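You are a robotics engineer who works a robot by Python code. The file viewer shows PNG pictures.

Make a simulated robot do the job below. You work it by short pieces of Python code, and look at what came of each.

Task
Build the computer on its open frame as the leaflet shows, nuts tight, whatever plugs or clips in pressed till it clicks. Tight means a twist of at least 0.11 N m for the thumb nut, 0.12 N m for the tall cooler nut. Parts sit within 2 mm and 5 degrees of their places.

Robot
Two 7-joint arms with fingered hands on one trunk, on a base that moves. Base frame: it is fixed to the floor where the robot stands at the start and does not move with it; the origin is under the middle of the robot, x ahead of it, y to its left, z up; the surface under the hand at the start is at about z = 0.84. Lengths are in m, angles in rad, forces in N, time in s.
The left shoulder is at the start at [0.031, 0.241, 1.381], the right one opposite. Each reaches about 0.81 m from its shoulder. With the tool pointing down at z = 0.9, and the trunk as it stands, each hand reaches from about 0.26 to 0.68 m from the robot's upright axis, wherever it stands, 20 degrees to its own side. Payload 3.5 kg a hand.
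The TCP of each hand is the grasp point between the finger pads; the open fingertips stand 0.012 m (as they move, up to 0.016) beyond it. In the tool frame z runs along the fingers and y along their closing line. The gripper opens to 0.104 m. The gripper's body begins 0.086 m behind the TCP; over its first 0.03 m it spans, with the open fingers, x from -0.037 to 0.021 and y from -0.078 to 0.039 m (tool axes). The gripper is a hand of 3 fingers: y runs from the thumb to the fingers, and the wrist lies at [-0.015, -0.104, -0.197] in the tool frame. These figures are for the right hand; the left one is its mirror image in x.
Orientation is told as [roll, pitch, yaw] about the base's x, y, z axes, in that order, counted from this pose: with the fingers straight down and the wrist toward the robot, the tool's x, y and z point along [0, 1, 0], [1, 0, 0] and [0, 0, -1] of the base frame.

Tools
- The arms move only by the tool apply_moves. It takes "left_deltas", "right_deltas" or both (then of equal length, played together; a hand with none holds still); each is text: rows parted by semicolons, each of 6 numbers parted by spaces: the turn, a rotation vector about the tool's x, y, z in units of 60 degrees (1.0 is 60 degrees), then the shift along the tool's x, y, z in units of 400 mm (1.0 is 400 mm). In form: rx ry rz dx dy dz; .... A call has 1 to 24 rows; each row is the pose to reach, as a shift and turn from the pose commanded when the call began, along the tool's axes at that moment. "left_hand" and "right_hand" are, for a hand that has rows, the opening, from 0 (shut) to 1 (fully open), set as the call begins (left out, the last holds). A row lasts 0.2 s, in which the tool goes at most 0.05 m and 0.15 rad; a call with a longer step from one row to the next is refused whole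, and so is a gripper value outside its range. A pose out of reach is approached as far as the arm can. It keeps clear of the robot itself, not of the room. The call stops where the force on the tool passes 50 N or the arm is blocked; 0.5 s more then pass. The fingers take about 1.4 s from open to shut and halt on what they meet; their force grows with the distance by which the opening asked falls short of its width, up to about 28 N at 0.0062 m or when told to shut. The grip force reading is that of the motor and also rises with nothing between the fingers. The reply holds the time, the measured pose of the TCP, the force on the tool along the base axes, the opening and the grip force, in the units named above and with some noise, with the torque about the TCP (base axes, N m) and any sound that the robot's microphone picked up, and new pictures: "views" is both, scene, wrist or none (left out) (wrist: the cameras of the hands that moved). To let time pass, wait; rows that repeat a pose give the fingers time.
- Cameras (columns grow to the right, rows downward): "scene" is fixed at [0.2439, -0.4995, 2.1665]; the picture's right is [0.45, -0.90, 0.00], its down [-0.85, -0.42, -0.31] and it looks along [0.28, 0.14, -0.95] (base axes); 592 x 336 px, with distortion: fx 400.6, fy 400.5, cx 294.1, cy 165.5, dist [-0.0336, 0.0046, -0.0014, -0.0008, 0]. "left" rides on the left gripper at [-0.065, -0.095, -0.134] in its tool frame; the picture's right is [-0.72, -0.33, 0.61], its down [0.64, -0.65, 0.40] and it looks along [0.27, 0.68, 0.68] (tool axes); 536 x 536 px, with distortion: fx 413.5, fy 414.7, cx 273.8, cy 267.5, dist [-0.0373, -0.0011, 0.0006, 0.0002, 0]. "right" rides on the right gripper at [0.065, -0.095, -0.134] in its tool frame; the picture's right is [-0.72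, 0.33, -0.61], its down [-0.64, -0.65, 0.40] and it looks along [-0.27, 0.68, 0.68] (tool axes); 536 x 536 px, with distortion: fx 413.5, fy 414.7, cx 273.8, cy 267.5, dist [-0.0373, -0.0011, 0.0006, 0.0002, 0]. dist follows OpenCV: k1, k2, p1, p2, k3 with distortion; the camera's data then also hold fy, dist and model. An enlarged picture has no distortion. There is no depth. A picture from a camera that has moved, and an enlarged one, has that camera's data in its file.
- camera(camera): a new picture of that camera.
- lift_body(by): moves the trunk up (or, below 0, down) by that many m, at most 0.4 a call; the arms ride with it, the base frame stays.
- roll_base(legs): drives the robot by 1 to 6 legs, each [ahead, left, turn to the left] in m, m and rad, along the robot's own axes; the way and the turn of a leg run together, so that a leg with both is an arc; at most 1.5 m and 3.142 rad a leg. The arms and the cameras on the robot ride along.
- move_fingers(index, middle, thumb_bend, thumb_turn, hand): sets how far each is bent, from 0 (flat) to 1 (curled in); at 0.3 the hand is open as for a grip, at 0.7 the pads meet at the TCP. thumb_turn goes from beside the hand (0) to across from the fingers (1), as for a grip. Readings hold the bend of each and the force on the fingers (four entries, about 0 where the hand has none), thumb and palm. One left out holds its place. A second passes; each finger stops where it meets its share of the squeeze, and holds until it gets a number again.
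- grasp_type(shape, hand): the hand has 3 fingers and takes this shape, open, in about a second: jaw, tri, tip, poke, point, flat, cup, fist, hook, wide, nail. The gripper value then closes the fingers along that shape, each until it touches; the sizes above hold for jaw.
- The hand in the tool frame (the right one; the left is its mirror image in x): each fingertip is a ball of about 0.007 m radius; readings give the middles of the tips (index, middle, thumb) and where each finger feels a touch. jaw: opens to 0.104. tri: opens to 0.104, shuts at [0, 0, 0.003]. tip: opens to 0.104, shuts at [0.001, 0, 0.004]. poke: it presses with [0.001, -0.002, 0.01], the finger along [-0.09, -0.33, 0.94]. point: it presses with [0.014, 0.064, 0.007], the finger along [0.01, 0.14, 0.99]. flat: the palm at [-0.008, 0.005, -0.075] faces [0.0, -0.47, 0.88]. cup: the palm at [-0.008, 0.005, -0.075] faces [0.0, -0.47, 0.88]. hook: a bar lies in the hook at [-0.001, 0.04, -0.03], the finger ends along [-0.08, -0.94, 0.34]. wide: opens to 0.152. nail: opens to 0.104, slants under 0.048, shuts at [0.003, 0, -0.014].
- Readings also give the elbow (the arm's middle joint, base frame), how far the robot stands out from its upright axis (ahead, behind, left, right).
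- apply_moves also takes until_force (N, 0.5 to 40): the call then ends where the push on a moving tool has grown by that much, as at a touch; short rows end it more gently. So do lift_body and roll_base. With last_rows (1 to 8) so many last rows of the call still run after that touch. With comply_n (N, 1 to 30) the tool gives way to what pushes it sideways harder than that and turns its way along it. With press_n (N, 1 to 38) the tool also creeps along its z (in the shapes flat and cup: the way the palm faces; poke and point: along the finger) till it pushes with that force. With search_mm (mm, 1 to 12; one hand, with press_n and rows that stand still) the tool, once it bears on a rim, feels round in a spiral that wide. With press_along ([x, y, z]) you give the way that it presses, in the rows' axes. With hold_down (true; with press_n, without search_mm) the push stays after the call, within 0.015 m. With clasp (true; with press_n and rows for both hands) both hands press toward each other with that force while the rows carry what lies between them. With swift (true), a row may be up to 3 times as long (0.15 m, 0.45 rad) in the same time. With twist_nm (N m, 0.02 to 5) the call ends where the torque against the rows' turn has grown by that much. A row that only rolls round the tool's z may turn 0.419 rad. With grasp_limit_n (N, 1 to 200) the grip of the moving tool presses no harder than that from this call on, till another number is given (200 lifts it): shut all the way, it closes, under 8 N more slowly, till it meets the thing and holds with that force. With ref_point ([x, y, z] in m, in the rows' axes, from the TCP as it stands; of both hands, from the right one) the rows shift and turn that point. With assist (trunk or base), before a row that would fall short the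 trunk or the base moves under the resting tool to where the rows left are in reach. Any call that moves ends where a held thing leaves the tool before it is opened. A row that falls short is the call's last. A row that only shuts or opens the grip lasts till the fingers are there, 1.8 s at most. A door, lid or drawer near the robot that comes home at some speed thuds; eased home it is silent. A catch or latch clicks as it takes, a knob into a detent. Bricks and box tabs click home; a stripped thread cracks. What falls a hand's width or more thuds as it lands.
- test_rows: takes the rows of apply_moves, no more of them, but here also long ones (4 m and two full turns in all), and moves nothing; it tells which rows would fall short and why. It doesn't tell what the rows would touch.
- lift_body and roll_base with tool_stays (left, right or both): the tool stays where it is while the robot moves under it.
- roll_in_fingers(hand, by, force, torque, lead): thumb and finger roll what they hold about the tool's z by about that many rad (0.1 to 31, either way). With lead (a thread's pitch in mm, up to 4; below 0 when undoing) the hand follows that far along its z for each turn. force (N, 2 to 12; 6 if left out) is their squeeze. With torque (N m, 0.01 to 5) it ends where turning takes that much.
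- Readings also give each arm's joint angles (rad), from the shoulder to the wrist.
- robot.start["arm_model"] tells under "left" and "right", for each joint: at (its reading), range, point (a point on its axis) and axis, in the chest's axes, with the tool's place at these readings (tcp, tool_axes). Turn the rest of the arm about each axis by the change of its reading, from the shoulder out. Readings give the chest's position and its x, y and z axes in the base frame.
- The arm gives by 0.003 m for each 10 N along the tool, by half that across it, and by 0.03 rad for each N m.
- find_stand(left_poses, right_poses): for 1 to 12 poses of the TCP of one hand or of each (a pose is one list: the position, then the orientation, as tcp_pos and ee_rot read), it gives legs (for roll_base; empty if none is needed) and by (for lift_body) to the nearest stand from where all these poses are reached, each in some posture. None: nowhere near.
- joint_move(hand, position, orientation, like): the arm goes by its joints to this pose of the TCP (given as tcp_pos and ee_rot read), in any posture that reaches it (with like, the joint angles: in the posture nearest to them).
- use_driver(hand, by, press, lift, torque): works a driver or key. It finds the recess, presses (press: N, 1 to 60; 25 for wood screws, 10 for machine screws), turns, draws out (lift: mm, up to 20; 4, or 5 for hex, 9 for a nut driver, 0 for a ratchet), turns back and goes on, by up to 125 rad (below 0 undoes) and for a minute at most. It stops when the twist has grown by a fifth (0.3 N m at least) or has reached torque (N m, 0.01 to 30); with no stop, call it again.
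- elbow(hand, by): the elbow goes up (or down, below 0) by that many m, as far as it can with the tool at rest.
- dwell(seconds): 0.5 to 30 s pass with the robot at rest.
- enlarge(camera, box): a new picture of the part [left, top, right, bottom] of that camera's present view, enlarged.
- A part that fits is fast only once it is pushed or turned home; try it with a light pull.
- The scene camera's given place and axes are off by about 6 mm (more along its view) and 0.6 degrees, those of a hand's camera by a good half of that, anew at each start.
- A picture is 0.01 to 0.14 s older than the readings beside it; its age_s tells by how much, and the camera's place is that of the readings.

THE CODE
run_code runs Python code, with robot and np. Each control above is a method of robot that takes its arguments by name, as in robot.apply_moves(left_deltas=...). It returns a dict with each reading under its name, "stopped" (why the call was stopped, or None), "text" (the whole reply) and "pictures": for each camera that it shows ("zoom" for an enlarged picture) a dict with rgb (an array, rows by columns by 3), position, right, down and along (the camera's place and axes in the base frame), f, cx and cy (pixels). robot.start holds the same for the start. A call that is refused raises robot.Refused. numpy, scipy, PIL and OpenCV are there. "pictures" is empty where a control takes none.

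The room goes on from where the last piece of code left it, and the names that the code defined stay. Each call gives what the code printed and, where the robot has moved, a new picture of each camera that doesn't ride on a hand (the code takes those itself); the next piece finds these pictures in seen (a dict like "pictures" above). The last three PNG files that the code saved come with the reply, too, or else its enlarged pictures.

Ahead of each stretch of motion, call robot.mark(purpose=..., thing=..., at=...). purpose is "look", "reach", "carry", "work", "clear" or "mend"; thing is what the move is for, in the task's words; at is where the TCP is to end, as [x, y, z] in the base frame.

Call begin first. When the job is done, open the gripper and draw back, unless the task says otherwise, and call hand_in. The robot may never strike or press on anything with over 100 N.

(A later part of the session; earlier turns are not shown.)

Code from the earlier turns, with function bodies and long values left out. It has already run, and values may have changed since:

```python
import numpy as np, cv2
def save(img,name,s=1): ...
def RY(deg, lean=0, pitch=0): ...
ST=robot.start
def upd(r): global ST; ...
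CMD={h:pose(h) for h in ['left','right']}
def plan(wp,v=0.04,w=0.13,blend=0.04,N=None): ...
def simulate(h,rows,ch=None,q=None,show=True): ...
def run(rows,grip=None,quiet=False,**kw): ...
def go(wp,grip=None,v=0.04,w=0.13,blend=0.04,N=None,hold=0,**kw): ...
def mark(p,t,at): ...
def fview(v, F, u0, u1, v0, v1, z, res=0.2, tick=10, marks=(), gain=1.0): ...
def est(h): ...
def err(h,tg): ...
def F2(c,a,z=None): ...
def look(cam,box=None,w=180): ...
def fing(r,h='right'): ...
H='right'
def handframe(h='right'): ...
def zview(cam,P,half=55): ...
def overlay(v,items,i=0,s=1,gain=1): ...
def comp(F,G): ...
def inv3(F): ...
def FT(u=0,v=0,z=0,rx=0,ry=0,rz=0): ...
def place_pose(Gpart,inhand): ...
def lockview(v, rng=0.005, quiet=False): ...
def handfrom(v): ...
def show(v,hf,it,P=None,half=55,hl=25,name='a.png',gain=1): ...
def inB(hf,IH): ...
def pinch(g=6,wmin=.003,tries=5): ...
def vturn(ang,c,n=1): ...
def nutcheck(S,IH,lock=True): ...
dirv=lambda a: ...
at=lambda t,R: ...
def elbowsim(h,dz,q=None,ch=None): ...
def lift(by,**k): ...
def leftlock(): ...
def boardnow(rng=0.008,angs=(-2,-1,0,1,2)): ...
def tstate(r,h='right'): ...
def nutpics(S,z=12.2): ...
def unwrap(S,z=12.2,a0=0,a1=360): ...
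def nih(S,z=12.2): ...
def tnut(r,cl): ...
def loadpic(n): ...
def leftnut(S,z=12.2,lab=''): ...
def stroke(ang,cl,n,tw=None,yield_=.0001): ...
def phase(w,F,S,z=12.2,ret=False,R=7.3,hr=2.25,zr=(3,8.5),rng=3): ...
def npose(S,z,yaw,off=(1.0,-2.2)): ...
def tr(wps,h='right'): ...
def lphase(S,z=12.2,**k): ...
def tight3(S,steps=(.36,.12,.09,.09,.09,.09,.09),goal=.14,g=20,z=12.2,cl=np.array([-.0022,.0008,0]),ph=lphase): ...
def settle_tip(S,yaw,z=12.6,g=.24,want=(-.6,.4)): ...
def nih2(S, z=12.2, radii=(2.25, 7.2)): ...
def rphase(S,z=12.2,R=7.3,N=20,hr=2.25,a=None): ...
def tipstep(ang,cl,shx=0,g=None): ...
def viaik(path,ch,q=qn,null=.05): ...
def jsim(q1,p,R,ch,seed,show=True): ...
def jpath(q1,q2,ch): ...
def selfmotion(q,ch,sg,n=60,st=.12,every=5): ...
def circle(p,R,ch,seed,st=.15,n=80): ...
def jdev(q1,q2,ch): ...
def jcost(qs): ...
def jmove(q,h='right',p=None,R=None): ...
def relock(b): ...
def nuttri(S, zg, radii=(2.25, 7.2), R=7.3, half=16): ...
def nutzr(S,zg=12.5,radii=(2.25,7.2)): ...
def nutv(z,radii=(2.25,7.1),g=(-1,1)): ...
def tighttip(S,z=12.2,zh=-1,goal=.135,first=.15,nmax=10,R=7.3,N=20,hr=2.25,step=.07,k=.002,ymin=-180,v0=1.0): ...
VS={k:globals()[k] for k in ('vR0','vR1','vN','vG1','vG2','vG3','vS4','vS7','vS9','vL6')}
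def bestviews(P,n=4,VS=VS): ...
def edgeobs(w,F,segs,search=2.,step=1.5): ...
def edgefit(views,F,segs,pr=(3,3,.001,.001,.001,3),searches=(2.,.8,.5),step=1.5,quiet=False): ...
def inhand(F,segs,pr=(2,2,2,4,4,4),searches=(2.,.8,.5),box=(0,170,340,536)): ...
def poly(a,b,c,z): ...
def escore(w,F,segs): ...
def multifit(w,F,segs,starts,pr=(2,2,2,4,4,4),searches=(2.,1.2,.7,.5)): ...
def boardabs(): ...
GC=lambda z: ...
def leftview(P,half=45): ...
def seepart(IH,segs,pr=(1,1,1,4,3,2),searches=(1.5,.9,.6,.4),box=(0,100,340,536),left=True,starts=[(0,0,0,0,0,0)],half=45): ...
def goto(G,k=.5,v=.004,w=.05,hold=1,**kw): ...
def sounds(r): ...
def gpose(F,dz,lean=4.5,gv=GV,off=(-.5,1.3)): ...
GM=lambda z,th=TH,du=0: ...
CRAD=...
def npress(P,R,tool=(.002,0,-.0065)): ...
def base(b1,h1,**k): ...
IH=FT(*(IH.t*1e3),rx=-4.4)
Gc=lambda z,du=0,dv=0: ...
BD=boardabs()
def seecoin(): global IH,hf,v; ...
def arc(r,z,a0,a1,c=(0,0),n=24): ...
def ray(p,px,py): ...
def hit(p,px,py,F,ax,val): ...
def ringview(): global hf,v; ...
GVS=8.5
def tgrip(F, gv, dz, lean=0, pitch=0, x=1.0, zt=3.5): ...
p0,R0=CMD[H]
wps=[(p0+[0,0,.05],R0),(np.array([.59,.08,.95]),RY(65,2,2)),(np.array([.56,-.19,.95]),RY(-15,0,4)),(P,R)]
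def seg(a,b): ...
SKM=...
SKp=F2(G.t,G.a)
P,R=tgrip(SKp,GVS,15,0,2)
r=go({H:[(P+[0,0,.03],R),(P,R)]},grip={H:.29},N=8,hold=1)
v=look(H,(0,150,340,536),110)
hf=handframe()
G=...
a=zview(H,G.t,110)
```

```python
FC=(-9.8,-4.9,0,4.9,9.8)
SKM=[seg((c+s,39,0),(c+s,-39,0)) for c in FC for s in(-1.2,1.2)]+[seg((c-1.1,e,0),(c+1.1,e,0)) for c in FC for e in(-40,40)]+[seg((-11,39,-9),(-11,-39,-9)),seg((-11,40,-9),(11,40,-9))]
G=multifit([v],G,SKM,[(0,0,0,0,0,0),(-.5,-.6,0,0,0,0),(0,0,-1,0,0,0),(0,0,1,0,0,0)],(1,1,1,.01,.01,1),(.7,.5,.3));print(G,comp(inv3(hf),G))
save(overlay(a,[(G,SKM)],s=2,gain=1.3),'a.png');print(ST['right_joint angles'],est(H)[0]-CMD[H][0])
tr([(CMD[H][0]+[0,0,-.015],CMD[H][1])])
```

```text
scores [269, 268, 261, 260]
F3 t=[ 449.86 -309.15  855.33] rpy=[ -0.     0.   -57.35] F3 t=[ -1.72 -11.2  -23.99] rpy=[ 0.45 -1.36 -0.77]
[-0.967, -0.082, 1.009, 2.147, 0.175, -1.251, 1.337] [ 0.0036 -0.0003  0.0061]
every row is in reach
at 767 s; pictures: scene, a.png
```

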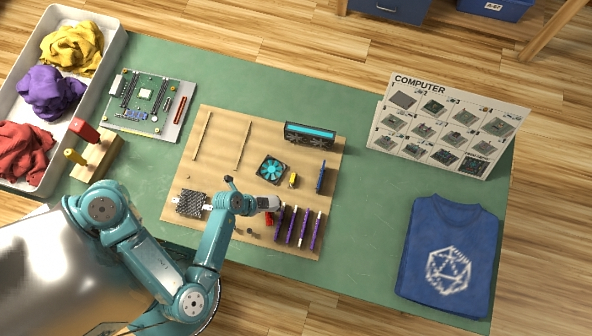

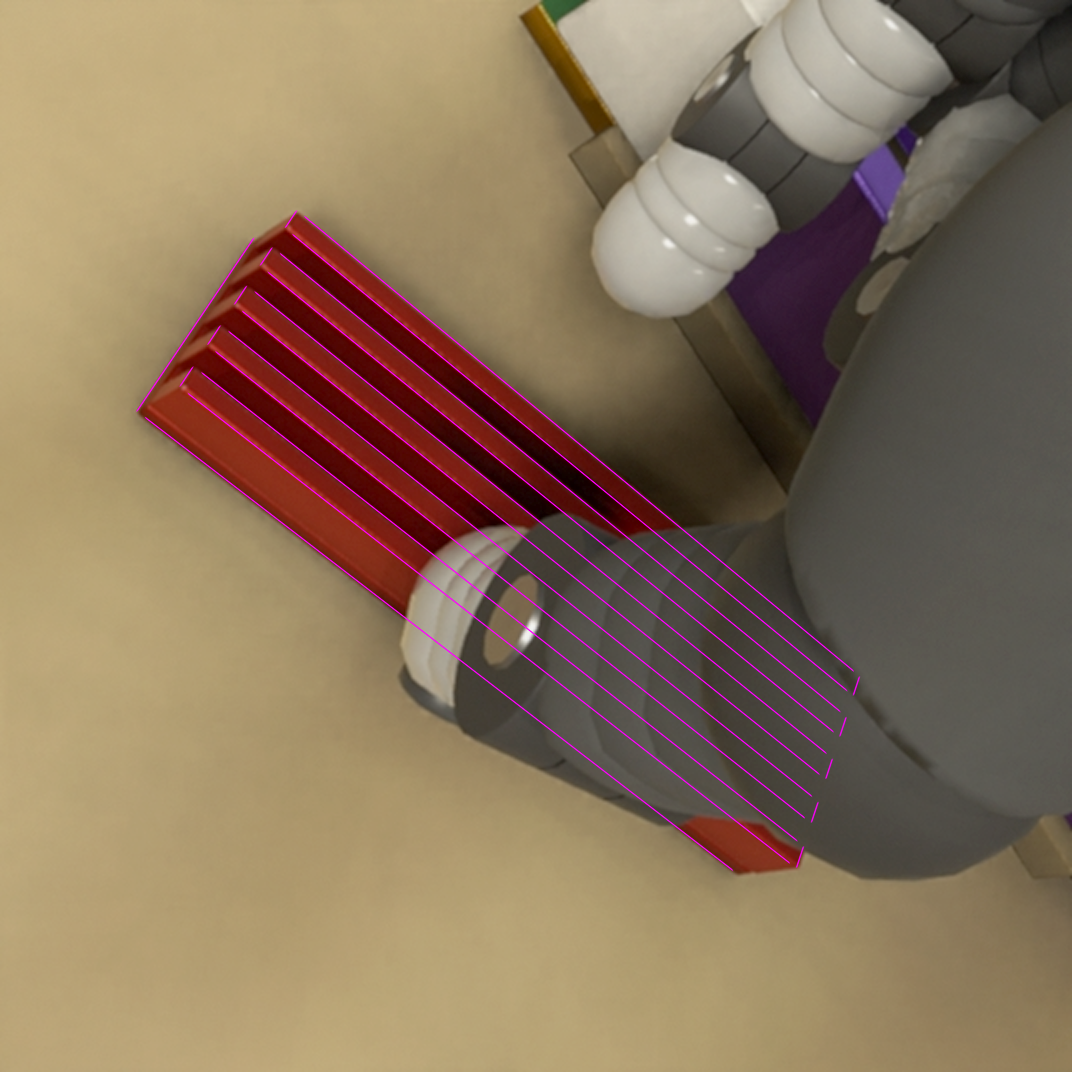

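```python
SKp=F2(G.t,G.a);IHw=FT(0,-8.0,-4.1,ry=-1.6)
p,R=CMD[H];d=SKp.t-comp(hf,IHw).t;print(d)
r=run({H:[(p+d*[s_,s_,s]+[0,0,.0015*s],R) for s_,s in((.7,.3),(1,.6),(1,.85),(1,1),(1,1))]},until_force=5,quiet=True);tstate(r);err(H,CMD[H])
def seesink(G0,lock=False,pr=(1,1,1,.01,.01,1)):
    global v,hf,a
    v=look(H,(0,100,400,536),110)
    if lock: v=lockview(v);hf=handfrom(v)
    else: hf=handframe()
    G0=G0 if G0 is not None else comp(hf,IH)
    G=multifit([v],G0,SKM,[(0,0,0,0,0,0),(-1,0,0,0,0,0),(1,0,0,0,0,0),(0,1,0,0,0,0),(0,-1,0,0,0,0)],pr,(.9,.6,.4,.3));print(G,'\n in hand',comp(inv3(hf),G))
    a=zview(H,G.t,125);a.d=v.d;save(overlay(a,[(G,SKM)]+([(BD,CRAD)] if lock else []),s=2,gain=1.3),'a.png');return G
G=seesink(SKp)
```

```text
[-0.004  -0.     -0.0198]
  t 767.8 None yaw -56.6 T [0.01, 0.0, -0.02] F [0.2, 0.3, 0.0] w 0.0287 [0.0, 0.1, 0.0, 0.0, 0.0, 0.1] [] {}
  err right [  5.3  -1.1   6.2 -13.2  -2.1  11.1]
  scores [311, 300, 299, 287, 283]
F3 t=[ 450.26 -308.81  854.69] rpy=[  0.     0.   -57.39] 
 in hand F3 t=[-1.65 -8.37 -6.36] rpy=[ 0.33 -1.3  -0.79]
at 768 s; pictures: scene, a.png
```

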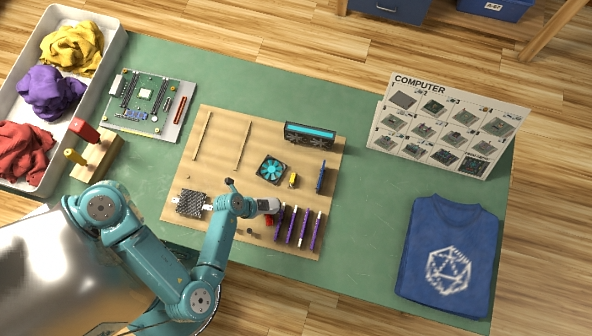

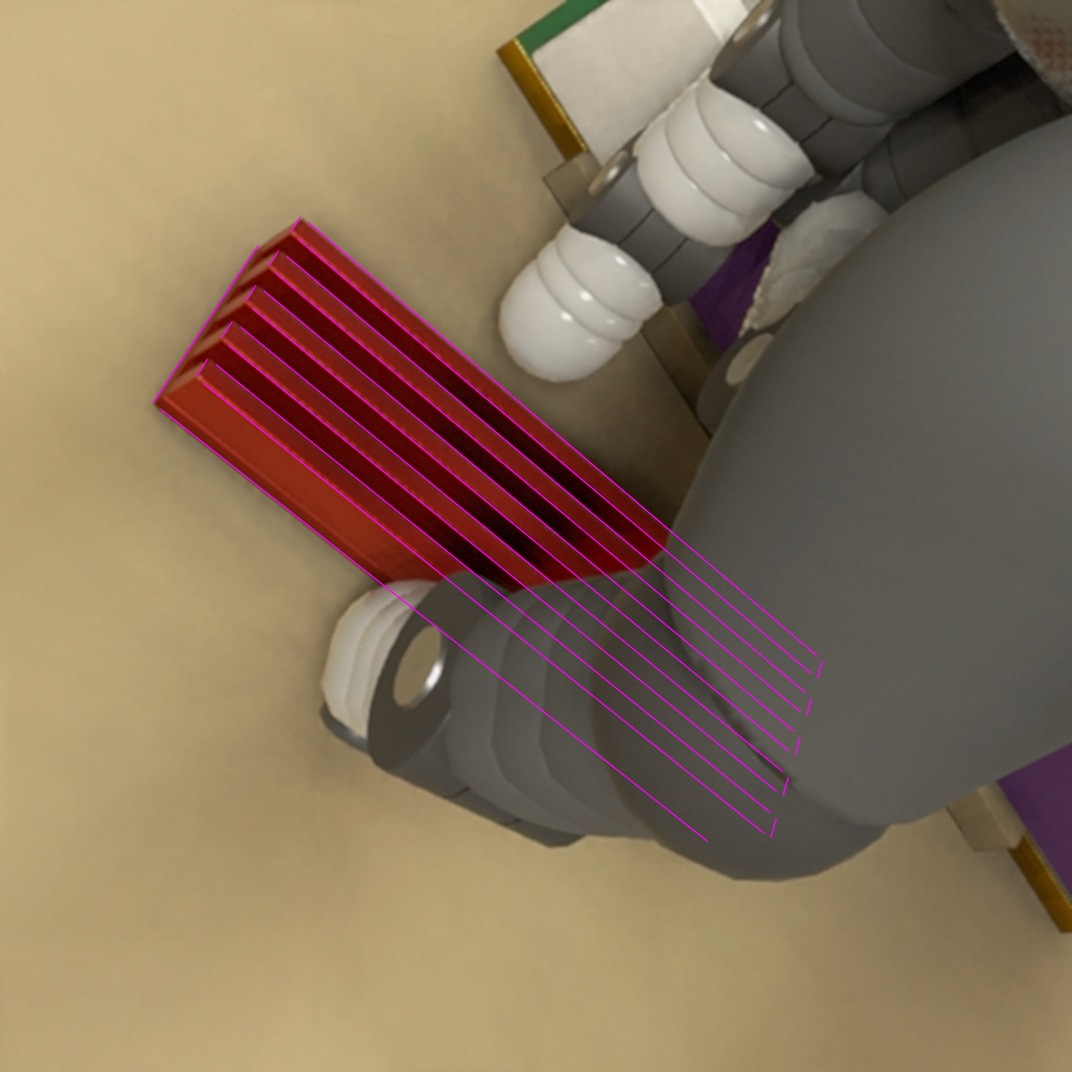

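```python
SKp=F2(G.t,G.a);p,R=CMD[H];d=SKp.t-comp(hf,IHw).t;print(d)
r=run({H:[(p+d*1.1,R)]*2},quiet=True);print(comp(inv3(handframe()),SKp))
r,ok=pinch(9,.015);print(ok)
G=seesink(SKp,pr=(1,1,1,1,2,1))
```

```text
[-0.0013  0.0012 -0.0022]
F3 t=[ 0.45 -8.36 -5.26] rpy=[ 0.35 -1.2  -0.89]
t 769.8 stopped None {}
  right [ 0.4559 -0.3037  0.8592] [ -0.6   1.1 -56.6] F [-0.4, -0.2, 1.0] T [-0.07, -0.04, 0.01] w 0.0166 g 9.0 el [0.1296, -0.2806, 1.1508]
    [0.62, 0.97, 0.63, 1.0] [[0.0009, 0.0165, 0.0038], [-0.0089, -0.004, -0.0524], [0.0, -0.0155, 0.0032]] [11.1, 0.0, 0.0, 0.1, 8.9, 0.2] [[0.0004, 0.0129, 0.0062], None, [-0.0004, -0.0102, 0.003]]
True
  scores [298, 293, 281, 278, 256]
F3 t=[ 449.38 -308.84  856.98] rpy=[  0.18   2.   -55.86] 
 in hand F3 t=[ 0.55 -8.55 -2.74] rpy=[0.63 0.82 0.74]
at 770 s; pictures: scene, a.png
```

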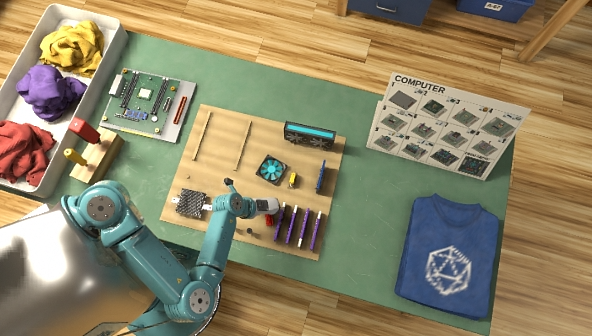

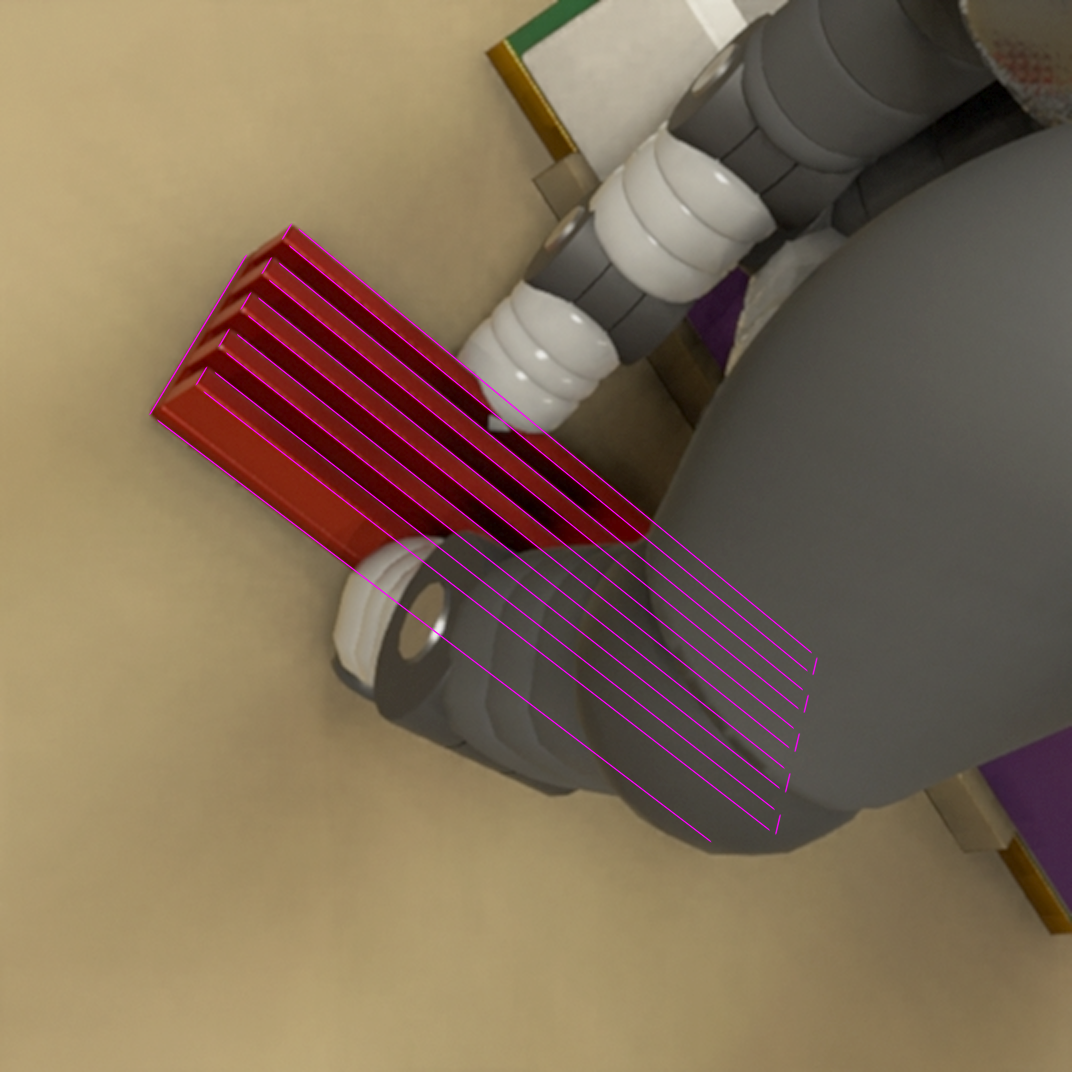

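```python
IH=FT(.5,-8.5,-3.5,rx=.4,ry=-.5,rz=.7)
def GS(z,th,du=0,dv=0):
    # z: height of the far bottom edge; th: tilt (far edge low)
    F=comp(BD,FT(-44+du,dv,z,ry=th));return comp(F,FT(-11,0,9))
p0,R0=CMD[H]
for th in(9,11,13):
    P,R=place_pose(GS(25,th,-.5),IH)
    wps=[(p0+[0,0,.06],R0),(np.array([.54,-.17,.95]),RY(-30,0,4)),(np.array([.60,.16,.96]),RY(12,0,12)),(P+[0.003,-.005,.035],R),(P,R)]
    rows=plan({H:wps},.04,.13,.04);q=simulate(H,rows[H]);simulate(H,[place_pose(GS(z,th,-.5),IH) for z in(15,5)],q=q)
tr(rows[H][:24])
```

```text
right rows 20 err 0.0001 margin 0.04 clear 0.024 red row 18 elbow [ 0.4566 -0.0215  1.0929] q [ 0.49  0.67 -0.51  1.66  0.31 -1.6   1.28]
right rows 2 err 0.0000 margin 0.44 clear 0.017 red row 1 elbow [ 0.4517 -0.0216  1.0881] q [ 0.47  0.65 -0.53  1.61  0.29 -1.54  1.28]
right rows 20 err 0.0001 margin 0.04 clear 0.030 red row 19 elbow [ 0.4581 -0.0189  1.0948] q [ 0.5   0.67 -0.5   1.64  0.35 -1.6   1.26]
right rows 2 err 0.0000 margin 0.43 clear 0.024 red row 1 elbow [ 0.4533 -0.019   1.0899] q [ 0.48  0.65 -0.52  1.59  0.33 -1.55  1.26]
right rows 20 err 0.0001 margin 0.04 clear 0.035 red row 19 elbow [ 0.4596 -0.0162  1.0967] q [ 0.51  0.67 -0.49  1.61  0.39 -1.61  1.24]
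right rows 2 err 0.0000 margin 0.43 clear 0.031 red row 1 elbow [ 0.4547 -0.0162  1.0918] q [ 0.5   0.65 -0.51  1.57  0.37 -1.55  1.24]
every row is in reach
at 770 s; pictures: scene
```

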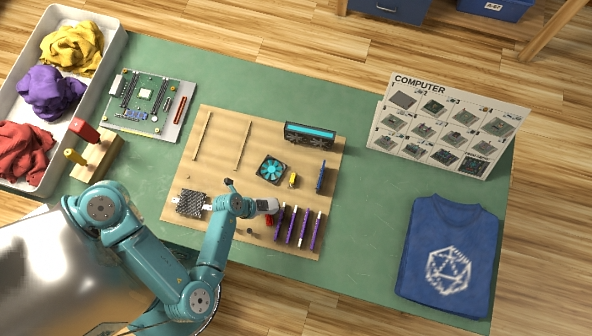

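```python
TH=10;P,R=place_pose(GS(22,TH,-.5),IH);mark('carry','M.2 heat sink',place_pose(GS(5,TH,-.5),IH)[0])
wps=[(p0+[0,0,.06],R0),(np.array([.56,-.17,.94]),RY(-30,0,4)),(np.array([.60,.16,.95]),RY(12,0,12)),(P+[0.003,-.005,.03],R),(P,R)]
r=go({H:wps},v=.04,w=.13,blend=.04,hold=1);fing(r);err(H,CMD[H]);print(r['right_joint angles'])
BD=boardabs();leftlock()
G=seesink(None,True,(1,1,1,4,4,2));IH=comp(inv3(hf),G);print(inB(hf,IH))
```

```text
t 774.2 stopped None {}
  right [0.5523 0.2833 0.897 ] [-1.4 10.5 12.4] F [-0.5, 0.6, -0.3] T [-0.03, 0.02, 0.0] w 0.0164 g 9.3 el [0.4285, -0.0111, 1.0684]
    [0.62, 1.0, 0.64, 1.0] [[0.0009, 0.0165, 0.0038], [-0.0087, -0.0029, -0.059], [0.0012, -0.0162, 0.0023]] [8.3, 0.1, 0.1, 0.1, 8.3, 0.0] [[0.0007, 0.012, 0.0036], None, [0.0009, -0.0099, 0.0028]]
  err right [ -1.1   0.3  -2.1 -13.   -2.2   8. ]
[0.422, 0.531, -0.333, 1.635, 0.183, -1.632, 1.112]
  left says F3 t=[-0.58  0.26 -0.17] rpy=[ 0.    0.02 -0.02] 11
 lock left n 10 / 11 med 0.024 board off [ 1.4 -0.6 -1.4] -0.03
 lock right n 12 / 12 med 0.019 board off [ 2.   0.1 -0.3] -0.11
  scores [305, 304, 296, 123, 109]
F3 t=[551.68 275.73 895.63] rpy=[ 1.08 12.03 11.58] 
 in hand F3 t=[-0.55 -8.26 -2.81] rpy=[ 2.43  1.53 -0.73]
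F3 t=[-56.67   0.98  32.3 ] rpy=[ 1.08 12.03 -1.14]
at 774 s; pictures: scene, a.png
```

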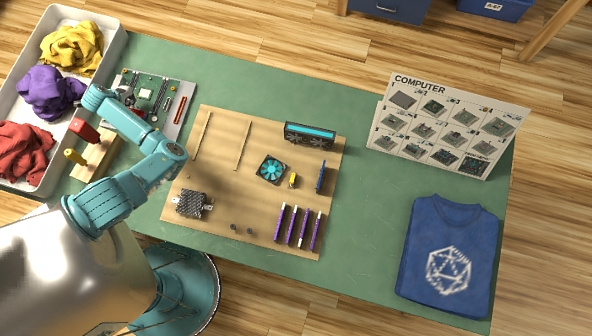

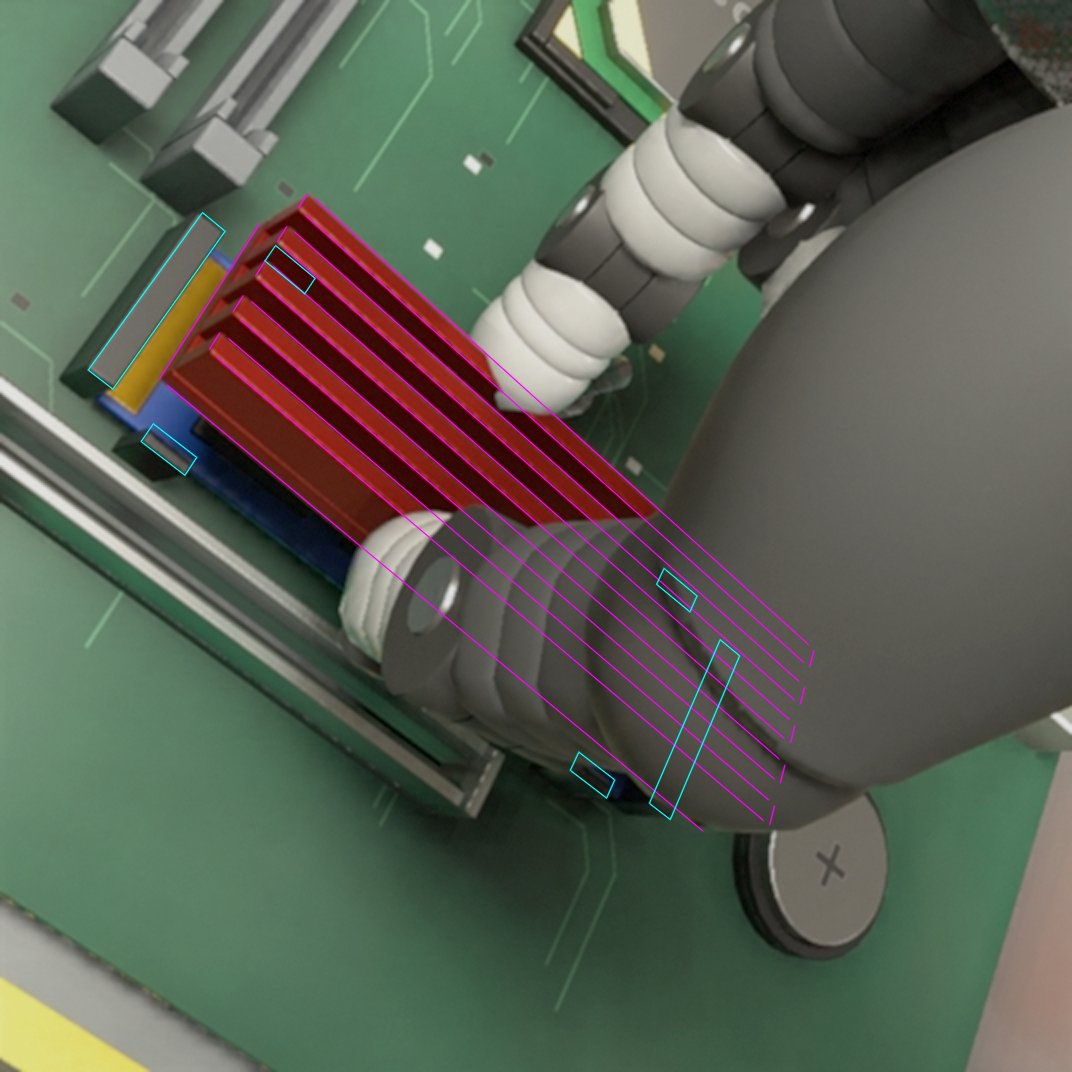

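```python
def sinkB():
    G=comp(hf,IH);f=lambda u,w:np.round(BD.inv(G.mm(u,w,-9))*1e3,1).tolist();print('  far L',f(11,40),'far R',f(11,-40),'near L',f(-11,40),'near R',f(-11,-40))
v,hf,IH=seepart(IH,SKM,pr=(1,1,1,2,2,1),searches=(.8,.5,.4,.3),box=(0,100,400,536));sinkB()
r=goto(GS(11.5,TH,-.6),k=.3,v=.006);v,hf,IH=seepart(IH,SKM,pr=(1,1,1,2,2,1),searches=(.8,.5,.4,.3),box=(0,100,400,536));sinkB()
_=show(v,hf,[(comp(hf,IH),SKM),(BD,CRAD)],P=comp(hf,IH).mm(0,20,0),half=75,hl=30,gain=1.3)
```

```text
lock right n 12 / 12 med 0.020 board off [ 2.   0.1 -0.3] -0.1
  scores [519]
  in hand F3 t=[-0.11 -8.38 -3.41] rpy=[ 1.23  1.08 -1.52] 
  on board F3 t=[-56.32   0.83  31.58] rpy=[-0.28 11.55 -1.94]
  far L [-46.0, 40.5, 20.4] far R [-48.7, -39.5, 20.7] near L [-67.6, 41.2, 24.8] near R [-70.2, -38.8, 25.2]
  lag [-1.1  0.3 -2.1]
  t 775.1 None yaw 14.3 T [0.04, -0.01, -0.01] F [0.2, 0.7, -0.9] w 0.0164 [8.3, 0.0, 0.1, 0.0, 8.1, 0.0] [[1.4, 11.8, 4.0], None, [0.1, -10.0, 2.9]] {}
 lock right n 11 / 12 med 0.012 board off [ 1.7  0.5 -1.6] -0.09
  scores [503]
  in hand F3 t=[ 0.1  -8.44 -3.75] rpy=[ 1.11  0.91 -1.66] 
  on board F3 t=[-55.56   0.32  21.21] rpy=[ 0.01  9.87 -0.14]
  far L [-46.2, 40.3, 10.5] far R [-46.4, -39.7, 10.5] near L [-67.8, 40.4, 14.2] near R [-68.0, -39.6, 14.2]
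at 775 s; pictures: scene, a.png
```

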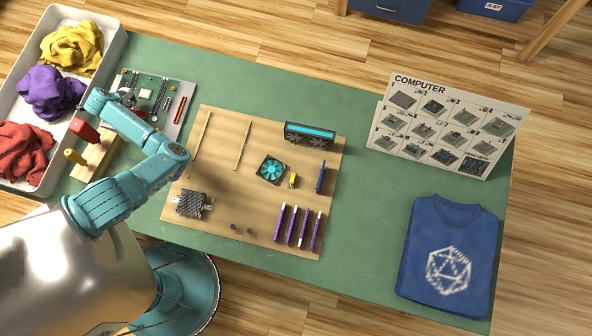

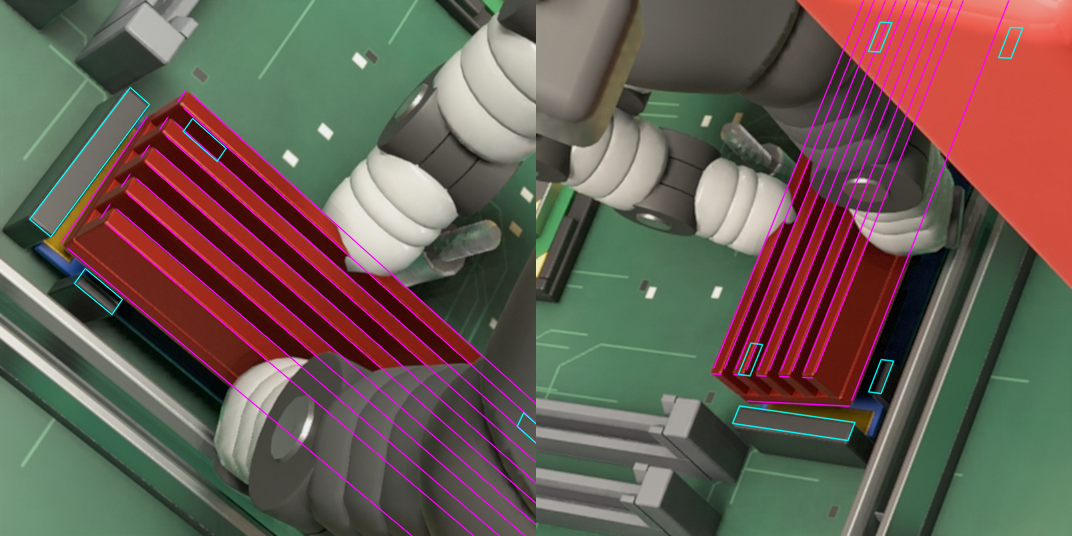

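```python
p,R=CMD[H];d=BD.R@np.array([2.0,-.35,0])/1e3
r=run({H:[(p+d+[0,0,-.0005],R),(p+d+[0,0,-.002],R),(p+d+[0,0,-.002],R)]},until_force=2.5,quiet=True);tstate(r)
def sk():
    global v,hf,IH
    v,hf,IH=seepart(IH,SKM,pr=(1,1,1,2,2,1),searches=(.8,.5,.4,.3),box=(0,100,400,536));sinkB()
    _=show(v,hf,[(comp(hf,IH),SKM),(BD,CRAD)],P=comp(hf,IH).mm(0,20,0),half=75,hl=30,gain=1.3)
sk()
```

```text
t 776.1 None yaw 14.3 T [-0.01, -0.02, 0.01] F [-0.5, 0.1, 0.4] w 0.016 [8.3, 0.0, 0.0, 0.0, 8.8, 0.0] [[1.0, 11.6, 4.1], None, [1.2, -9.8, 2.7]] {}
 lock right n 11 / 11 med 0.015 board off [ 1.3 -0.3 -0.5] 0.01
  scores [238]
  in hand F3 t=[ 0.73 -8.92 -4.25] rpy=[ 1.37  1.47 -2.48] 
  on board F3 t=[-52.01  -0.31  18.83] rpy=[ 0.15 10.39 -0.98]
  far L [-42.1, 39.5, 8.1] far R [-43.5, -40.4, 7.9] near L [-63.7, 39.9, 12.1] near R [-65.1, -40.1, 11.9]
at 776 s; pictures: scene, a.png
```

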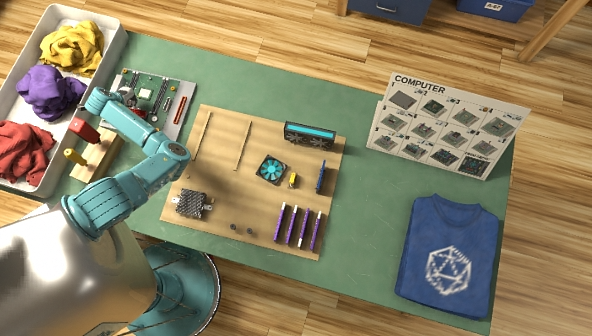

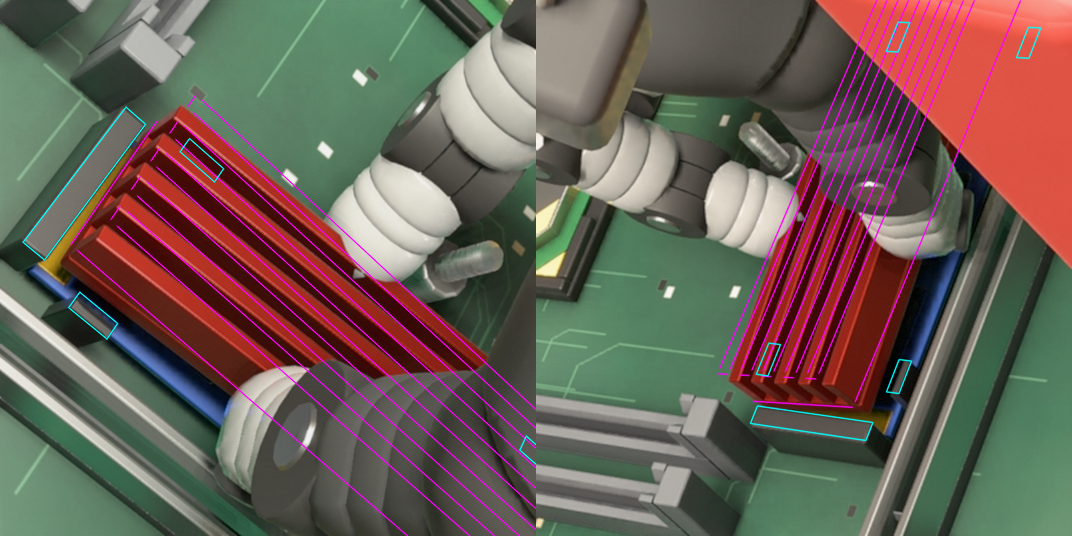

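```python
STS=[(0,0,0,0,0,0)]+[(du,0,0,0,0,rz) for du in(-.8,0,.8) for rz in(-2,2,3.5)]
def sk(IH0=None):
    global v,hf,IH
    v,hf,IH=seepart(IH0 or IH,SKM,pr=(1,1,1,2,2,2),searches=(.8,.5,.4,.3),box=(0,100,400,536),starts=STS);sinkB()
    _=show(v,hf,[(comp(hf,IH),SKM),(BD,CRAD)],P=comp(hf,IH).mm(0,20,0),half=75,hl=30,gain=1.3)
sk(FT(.1,-8.44,-3.75,1.1,.9,-1.66))
```

```text
lock right n 11 / 11 med 0.016 board off [ 1.3 -0.3 -0.5] 0.01
  scores [531, 520, 504, 498, 486, 320, 247, 246, 237, 234]
  in hand F3 t=[ 0.15 -8.38 -3.69] rpy=[-1.53 -1.45 -0.56] 
  on board F3 t=[-52.51   0.22  19.46] rpy=[-2.44  7.5   1.02]
  far L [-43.7, 40.0, 7.4] far R [-41.8, -39.9, 10.8] near L [-65.5, 39.6, 10.3] near R [-63.7, -40.3, 13.7]
at 776 s; pictures: a.png
```

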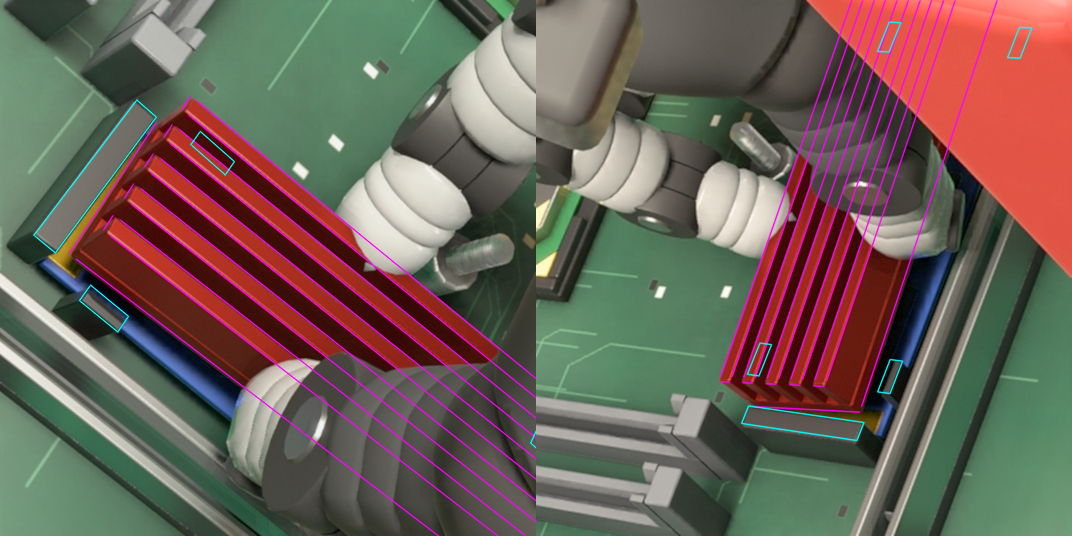

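```python
p,R=CMD[H];d=BD.R@np.array([-2.2,-.1,0])/1e3
r=run({H:[(p+d,R),(p+d+[0,0,-.001],R),(p+d+[0,0,-.001],R)]},until_force=2.5,quiet=True);tstate(r);sk()
```

```text
t 777.1 None yaw 14.3 T [-0.03, 0.0, 0.0] F [0.1, -0.6, 1.1] w 0.016 [8.7, 0.1, 0.0, 0.1, 8.1, 0.0] [[1.3, 11.9, 4.5], None, [0.5, -10.0, 4.3]] {}
 lock right n 11 / 11 med 0.014 board off [ 2.3 -0.1 -0.8] -0.04
  scores [531, 526, 521, 520, 515, 256, 245, 236, 234, 234]
  in hand F3 t=[-0.3  -7.67 -3.28] rpy=[-1.57 -1.61 -1.98] 
  on board F3 t=[-55.18   0.78  18.56] rpy=[-2.69  7.3  -0.42]
  far L [-45.4, 40.2, 6.4] far R [-45.5, -39.7, 10.1] near L [-67.2, 40.4, 9.2] near R [-67.3, -39.5, 12.9]
at 777 s; pictures: scene, a.png
```

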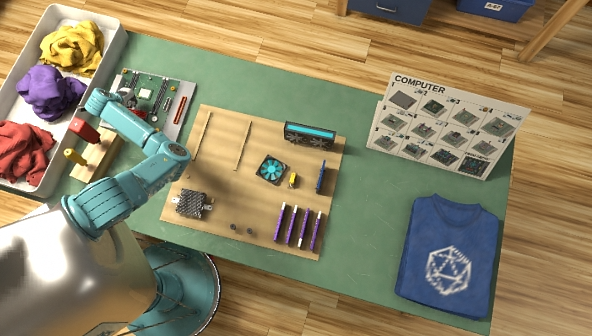

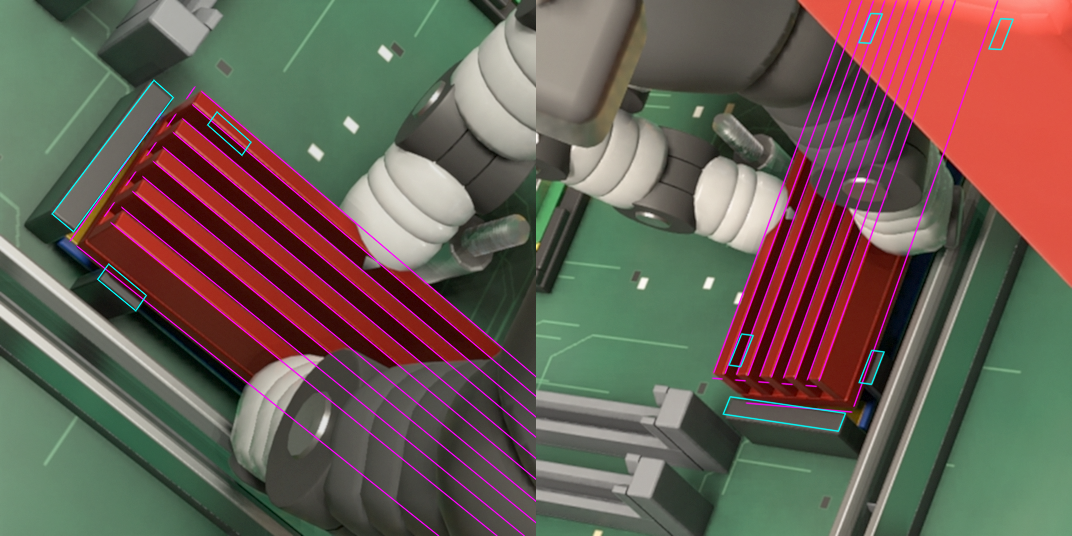

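```python
p,R=CMD[H];d=BD.R@np.array([.9,0,0])/1e3
r=run({H:[(p+d+[0,0,-.001*i],R) for i in(1,2,3,3.5,3.5)]},until_force=2.5,quiet=True);tstate(r);print(sounds(r));sk(FT(.1,-8.4,-3.7,-1.5,-1.5,-1.5))
```

```text
t 778.3 stopped in row 4 (right hand): the force on the tool changed by as much as was asked; the commanded pose now lies on the row's line, as far along as the tool got yaw 14.3 T [0.01, 0.07, -0.01] F [2.0, -0.3, 2.2] w 0.0141 [5.6, 0.0, 0.0, 0.1, 7.5, 0.0] [[1.5, 10.1, 4.0], None, [-0.6, -10.1, 7.3]] {'heard': 'snap'}
['heard: snap', "stopped in row 4 (right hand): the force on the tool changed by as much as was asked; the commanded pose now lies on the row's line, as far along as the tool got"]
 lock right n 11 / 11 med 0.015 board off [ 1.6 -0.7 -1.5] -0.02
  scores [398, 332, 301, 253, 252, 240, 236, 233, 232, 229]
  in hand F3 t=[-0.46 -8.19 -3.08] rpy=[-2.48 -8.18 -3.89] 
  on board F3 t=[-53.92   0.16  17.55] rpy=[-3.83  0.83 -2.23]
  far L [-41.6, 39.0, 5.7] far R [-44.6, -40.7, 11.1] near L [-63.5, 39.9, 6.1] near R [-66.6, -39.9, 11.4]
at 778 s; pictures: scene, a.png
```

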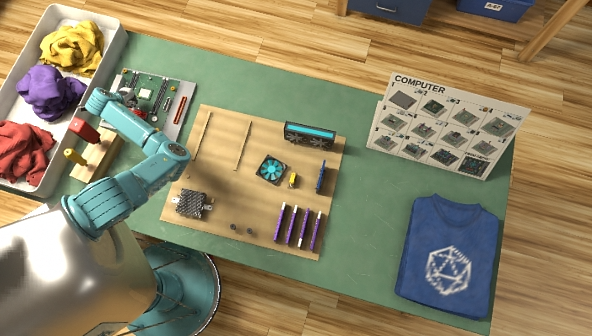

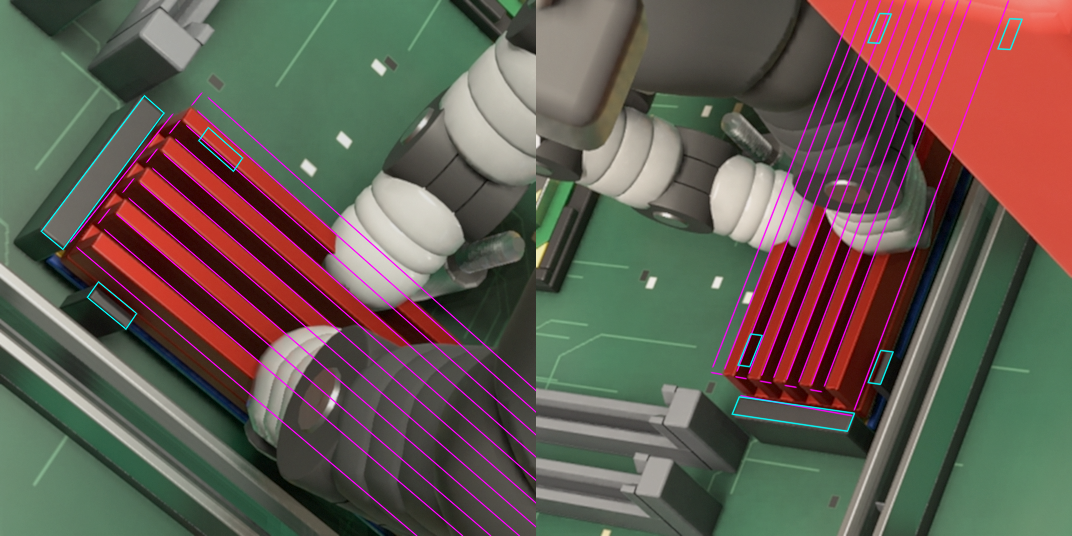

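```python
lv=leftview(BD.mm(-55,10,14),45)
G=multifit([v,lv],comp(BD,FT(-55,0,14.2)),SKM,[(0,0,0,0,0,0),(0,0,1,0,0,0),(0,0,-1,0,0,0),(0,0,1,-2,0,0)],(1,1,1,2,2,1),(.8,.5,.4,.3));print(comp(inv3(BD),G))
_=show(v,hf,[(G,SKM),(BD,CRAD)],P=G.mm(0,20,0),half=75,hl=30,gain=1.3);fing(ST)
```

```text
scores [552, 529, 474, 386]
F3 t=[-55.45   0.3   16.35] rpy=[-0.7   0.35  0.05]
    [0.66, 1.0, 0.65, 1.0] [[0.0009, 0.0123, 0.0027], [-0.0087, -0.0029, -0.059], [0.0012, -0.0103, 0.0018]] [5.6, 0.0, 0.0, 0.1, 7.5, 0.0] [[0.0015, 0.0101, 0.004], None, [-0.0006, -0.0101, 0.0073]]
at 778 s; pictures: a.png
```

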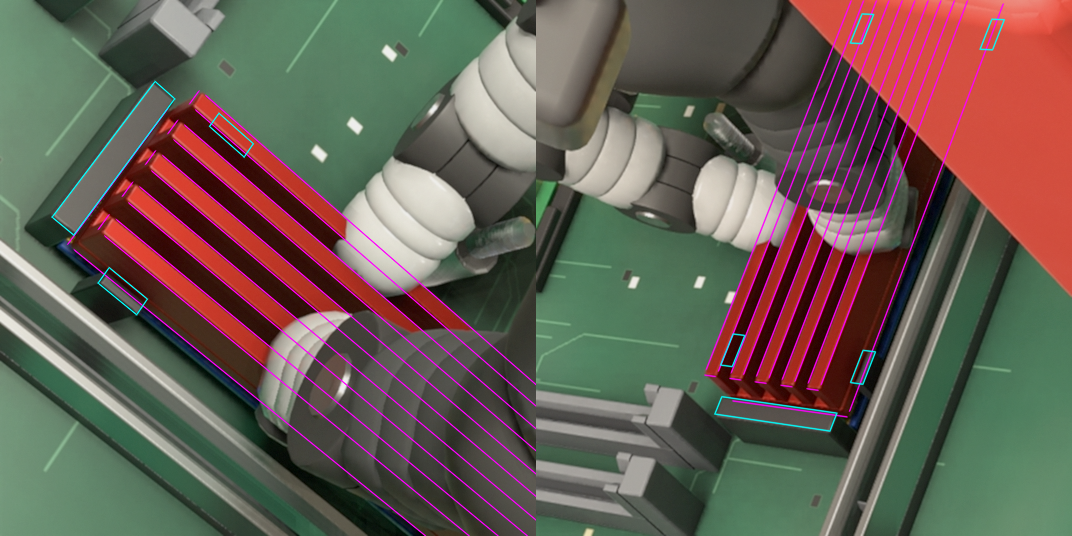

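```python
mark('work','M.2 heat sink',CMD[H][0])
p,R=CMD[H]
r=run({H:[(p+[0,0,-.0015*i],R) for i in range(1,8)]},until_force=12,quiet=True);tstate(r);fing(r);print(sounds(r))
def sinkseat():
    global v,hf,G
    v=lockview(look(H,(0,100,400,536),110));hf=handfrom(v);lv=leftview(BD.mm(-55,10,14),45)
    G=multifit([v,lv],comp(BD,FT(-55,0,15.2)),SKM,[(0,0,0,0,0,0),(0,0,1,0,0,0),(0,0,-1,0,0,0),(0,0,1,-2,0,0)],(1,1,1,2,2,1),(.8,.5,.4,.3));print(comp(inv3(BD),G),comp(inv3(BD),hf))
    _=show(v,hf,[(G,SKM),(BD,CRAD)],P=G.mm(0,20,0),half=75,hl=30,gain=1.3)
sinkseat()
```

```text
t 780.1 stopped in row 7 (right hand): the force on the tool changed by as much as was asked; the commanded pose now lies on the row's line, as far along as the tool got yaw 14.3 T [0.01, 0.09, -0.06] F [0.3, -0.3, 2.9] w 0.0141 [6.2, 0.0, 0.0, 0.0, 11.5, 0.1] [[0.9, 10.2, 3.0], None, [-1.7, -10.6, 8.5]] {}
    [0.67, 1.0, 0.65, 1.0] [[0.0009, 0.0116, 0.0032], [-0.0087, -0.0029, -0.059], [0.0011, -0.0106, 0.0019]] [6.2, 0.0, 0.0, 0.0, 11.5, 0.1] [[0.0009, 0.0102, 0.003], None, [-0.0017, -0.0106, 0.0085]]
["stopped in row 7 (right hand): the force on the tool changed by as much as was asked; the commanded pose now lies on the row's line, as far along as the tool got"]
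 lock right n 11 / 11 med 0.014 board off [ 2.8 -1.2 -0.6] -0.01
  scores [494, 489, 481, 461]
F3 t=[-55.35   0.29  16.22] rpy=[-0.03  0.49  0.37] F3 t=[-52.67   8.77  20.25] rpy=[-0.78  9.2   1.47]
at 780 s; pictures: scene, a.png
```

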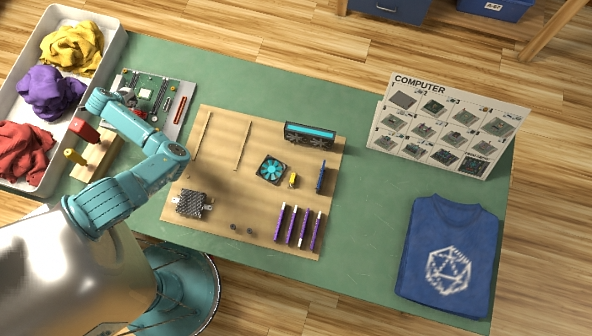

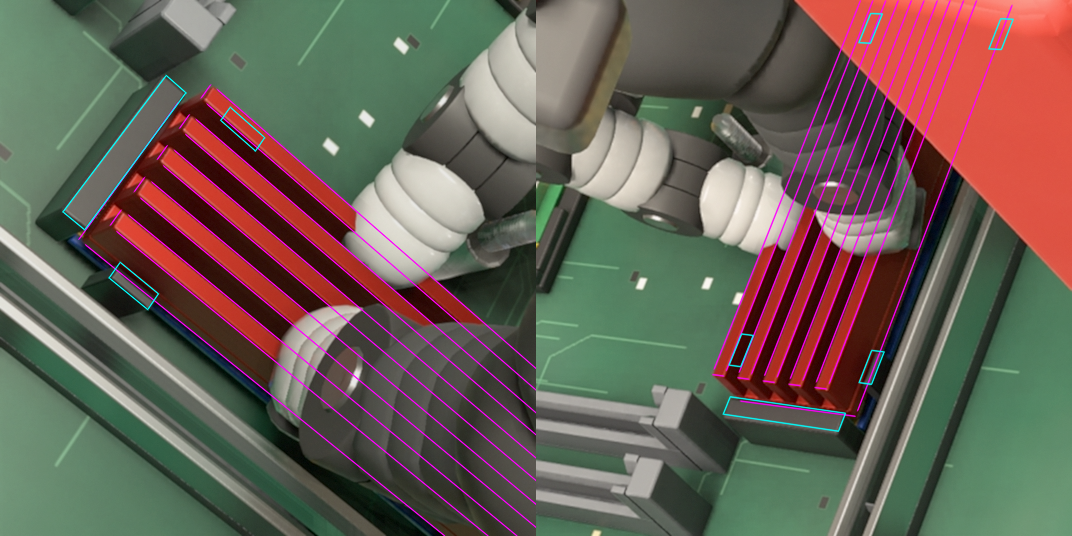

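```python
p,R=CMD[H]
r=run({H:[(p+[0,0,z],R) for z in(.002,.0035,.0035,.0035,.0035)]},quiet=True);tstate(r);fing(r);print(sounds(r));sinkseat()
```

```text
t 781.2 None yaw 14.3 T [0.0, 0.06, -0.02] F [0.9, 1.3, -3.4] w 0.0119 [6.2, 0.0, 0.0, 0.0, 6.4, 0.0] [[2.0, 9.2, 4.2], None, [-2.7, -10.4, 9.4]] {}
    [0.66, 1.0, 0.66, 1.0] [[0.0022, 0.0119, 0.0041], [-0.0087, -0.0029, -0.059], [0.0014, -0.0097, 0.0018]] [6.2, 0.0, 0.0, 0.0, 6.4, 0.0] [[0.002, 0.0092, 0.0042], None, [-0.0027, -0.0104, 0.0094]]
[]
 lock right n 11 / 11 med 0.017 board off [ 1.8 -1.3 -0.5] -0.12
  scores [524, 522, 517, 506]
F3 t=[-54.94  -0.67  15.38] rpy=[-1.25  0.15 -0.31] F3 t=[-52.91   8.02  21.19] rpy=[-0.85  9.1   1.44]
at 781 s; pictures: scene, a.png
```

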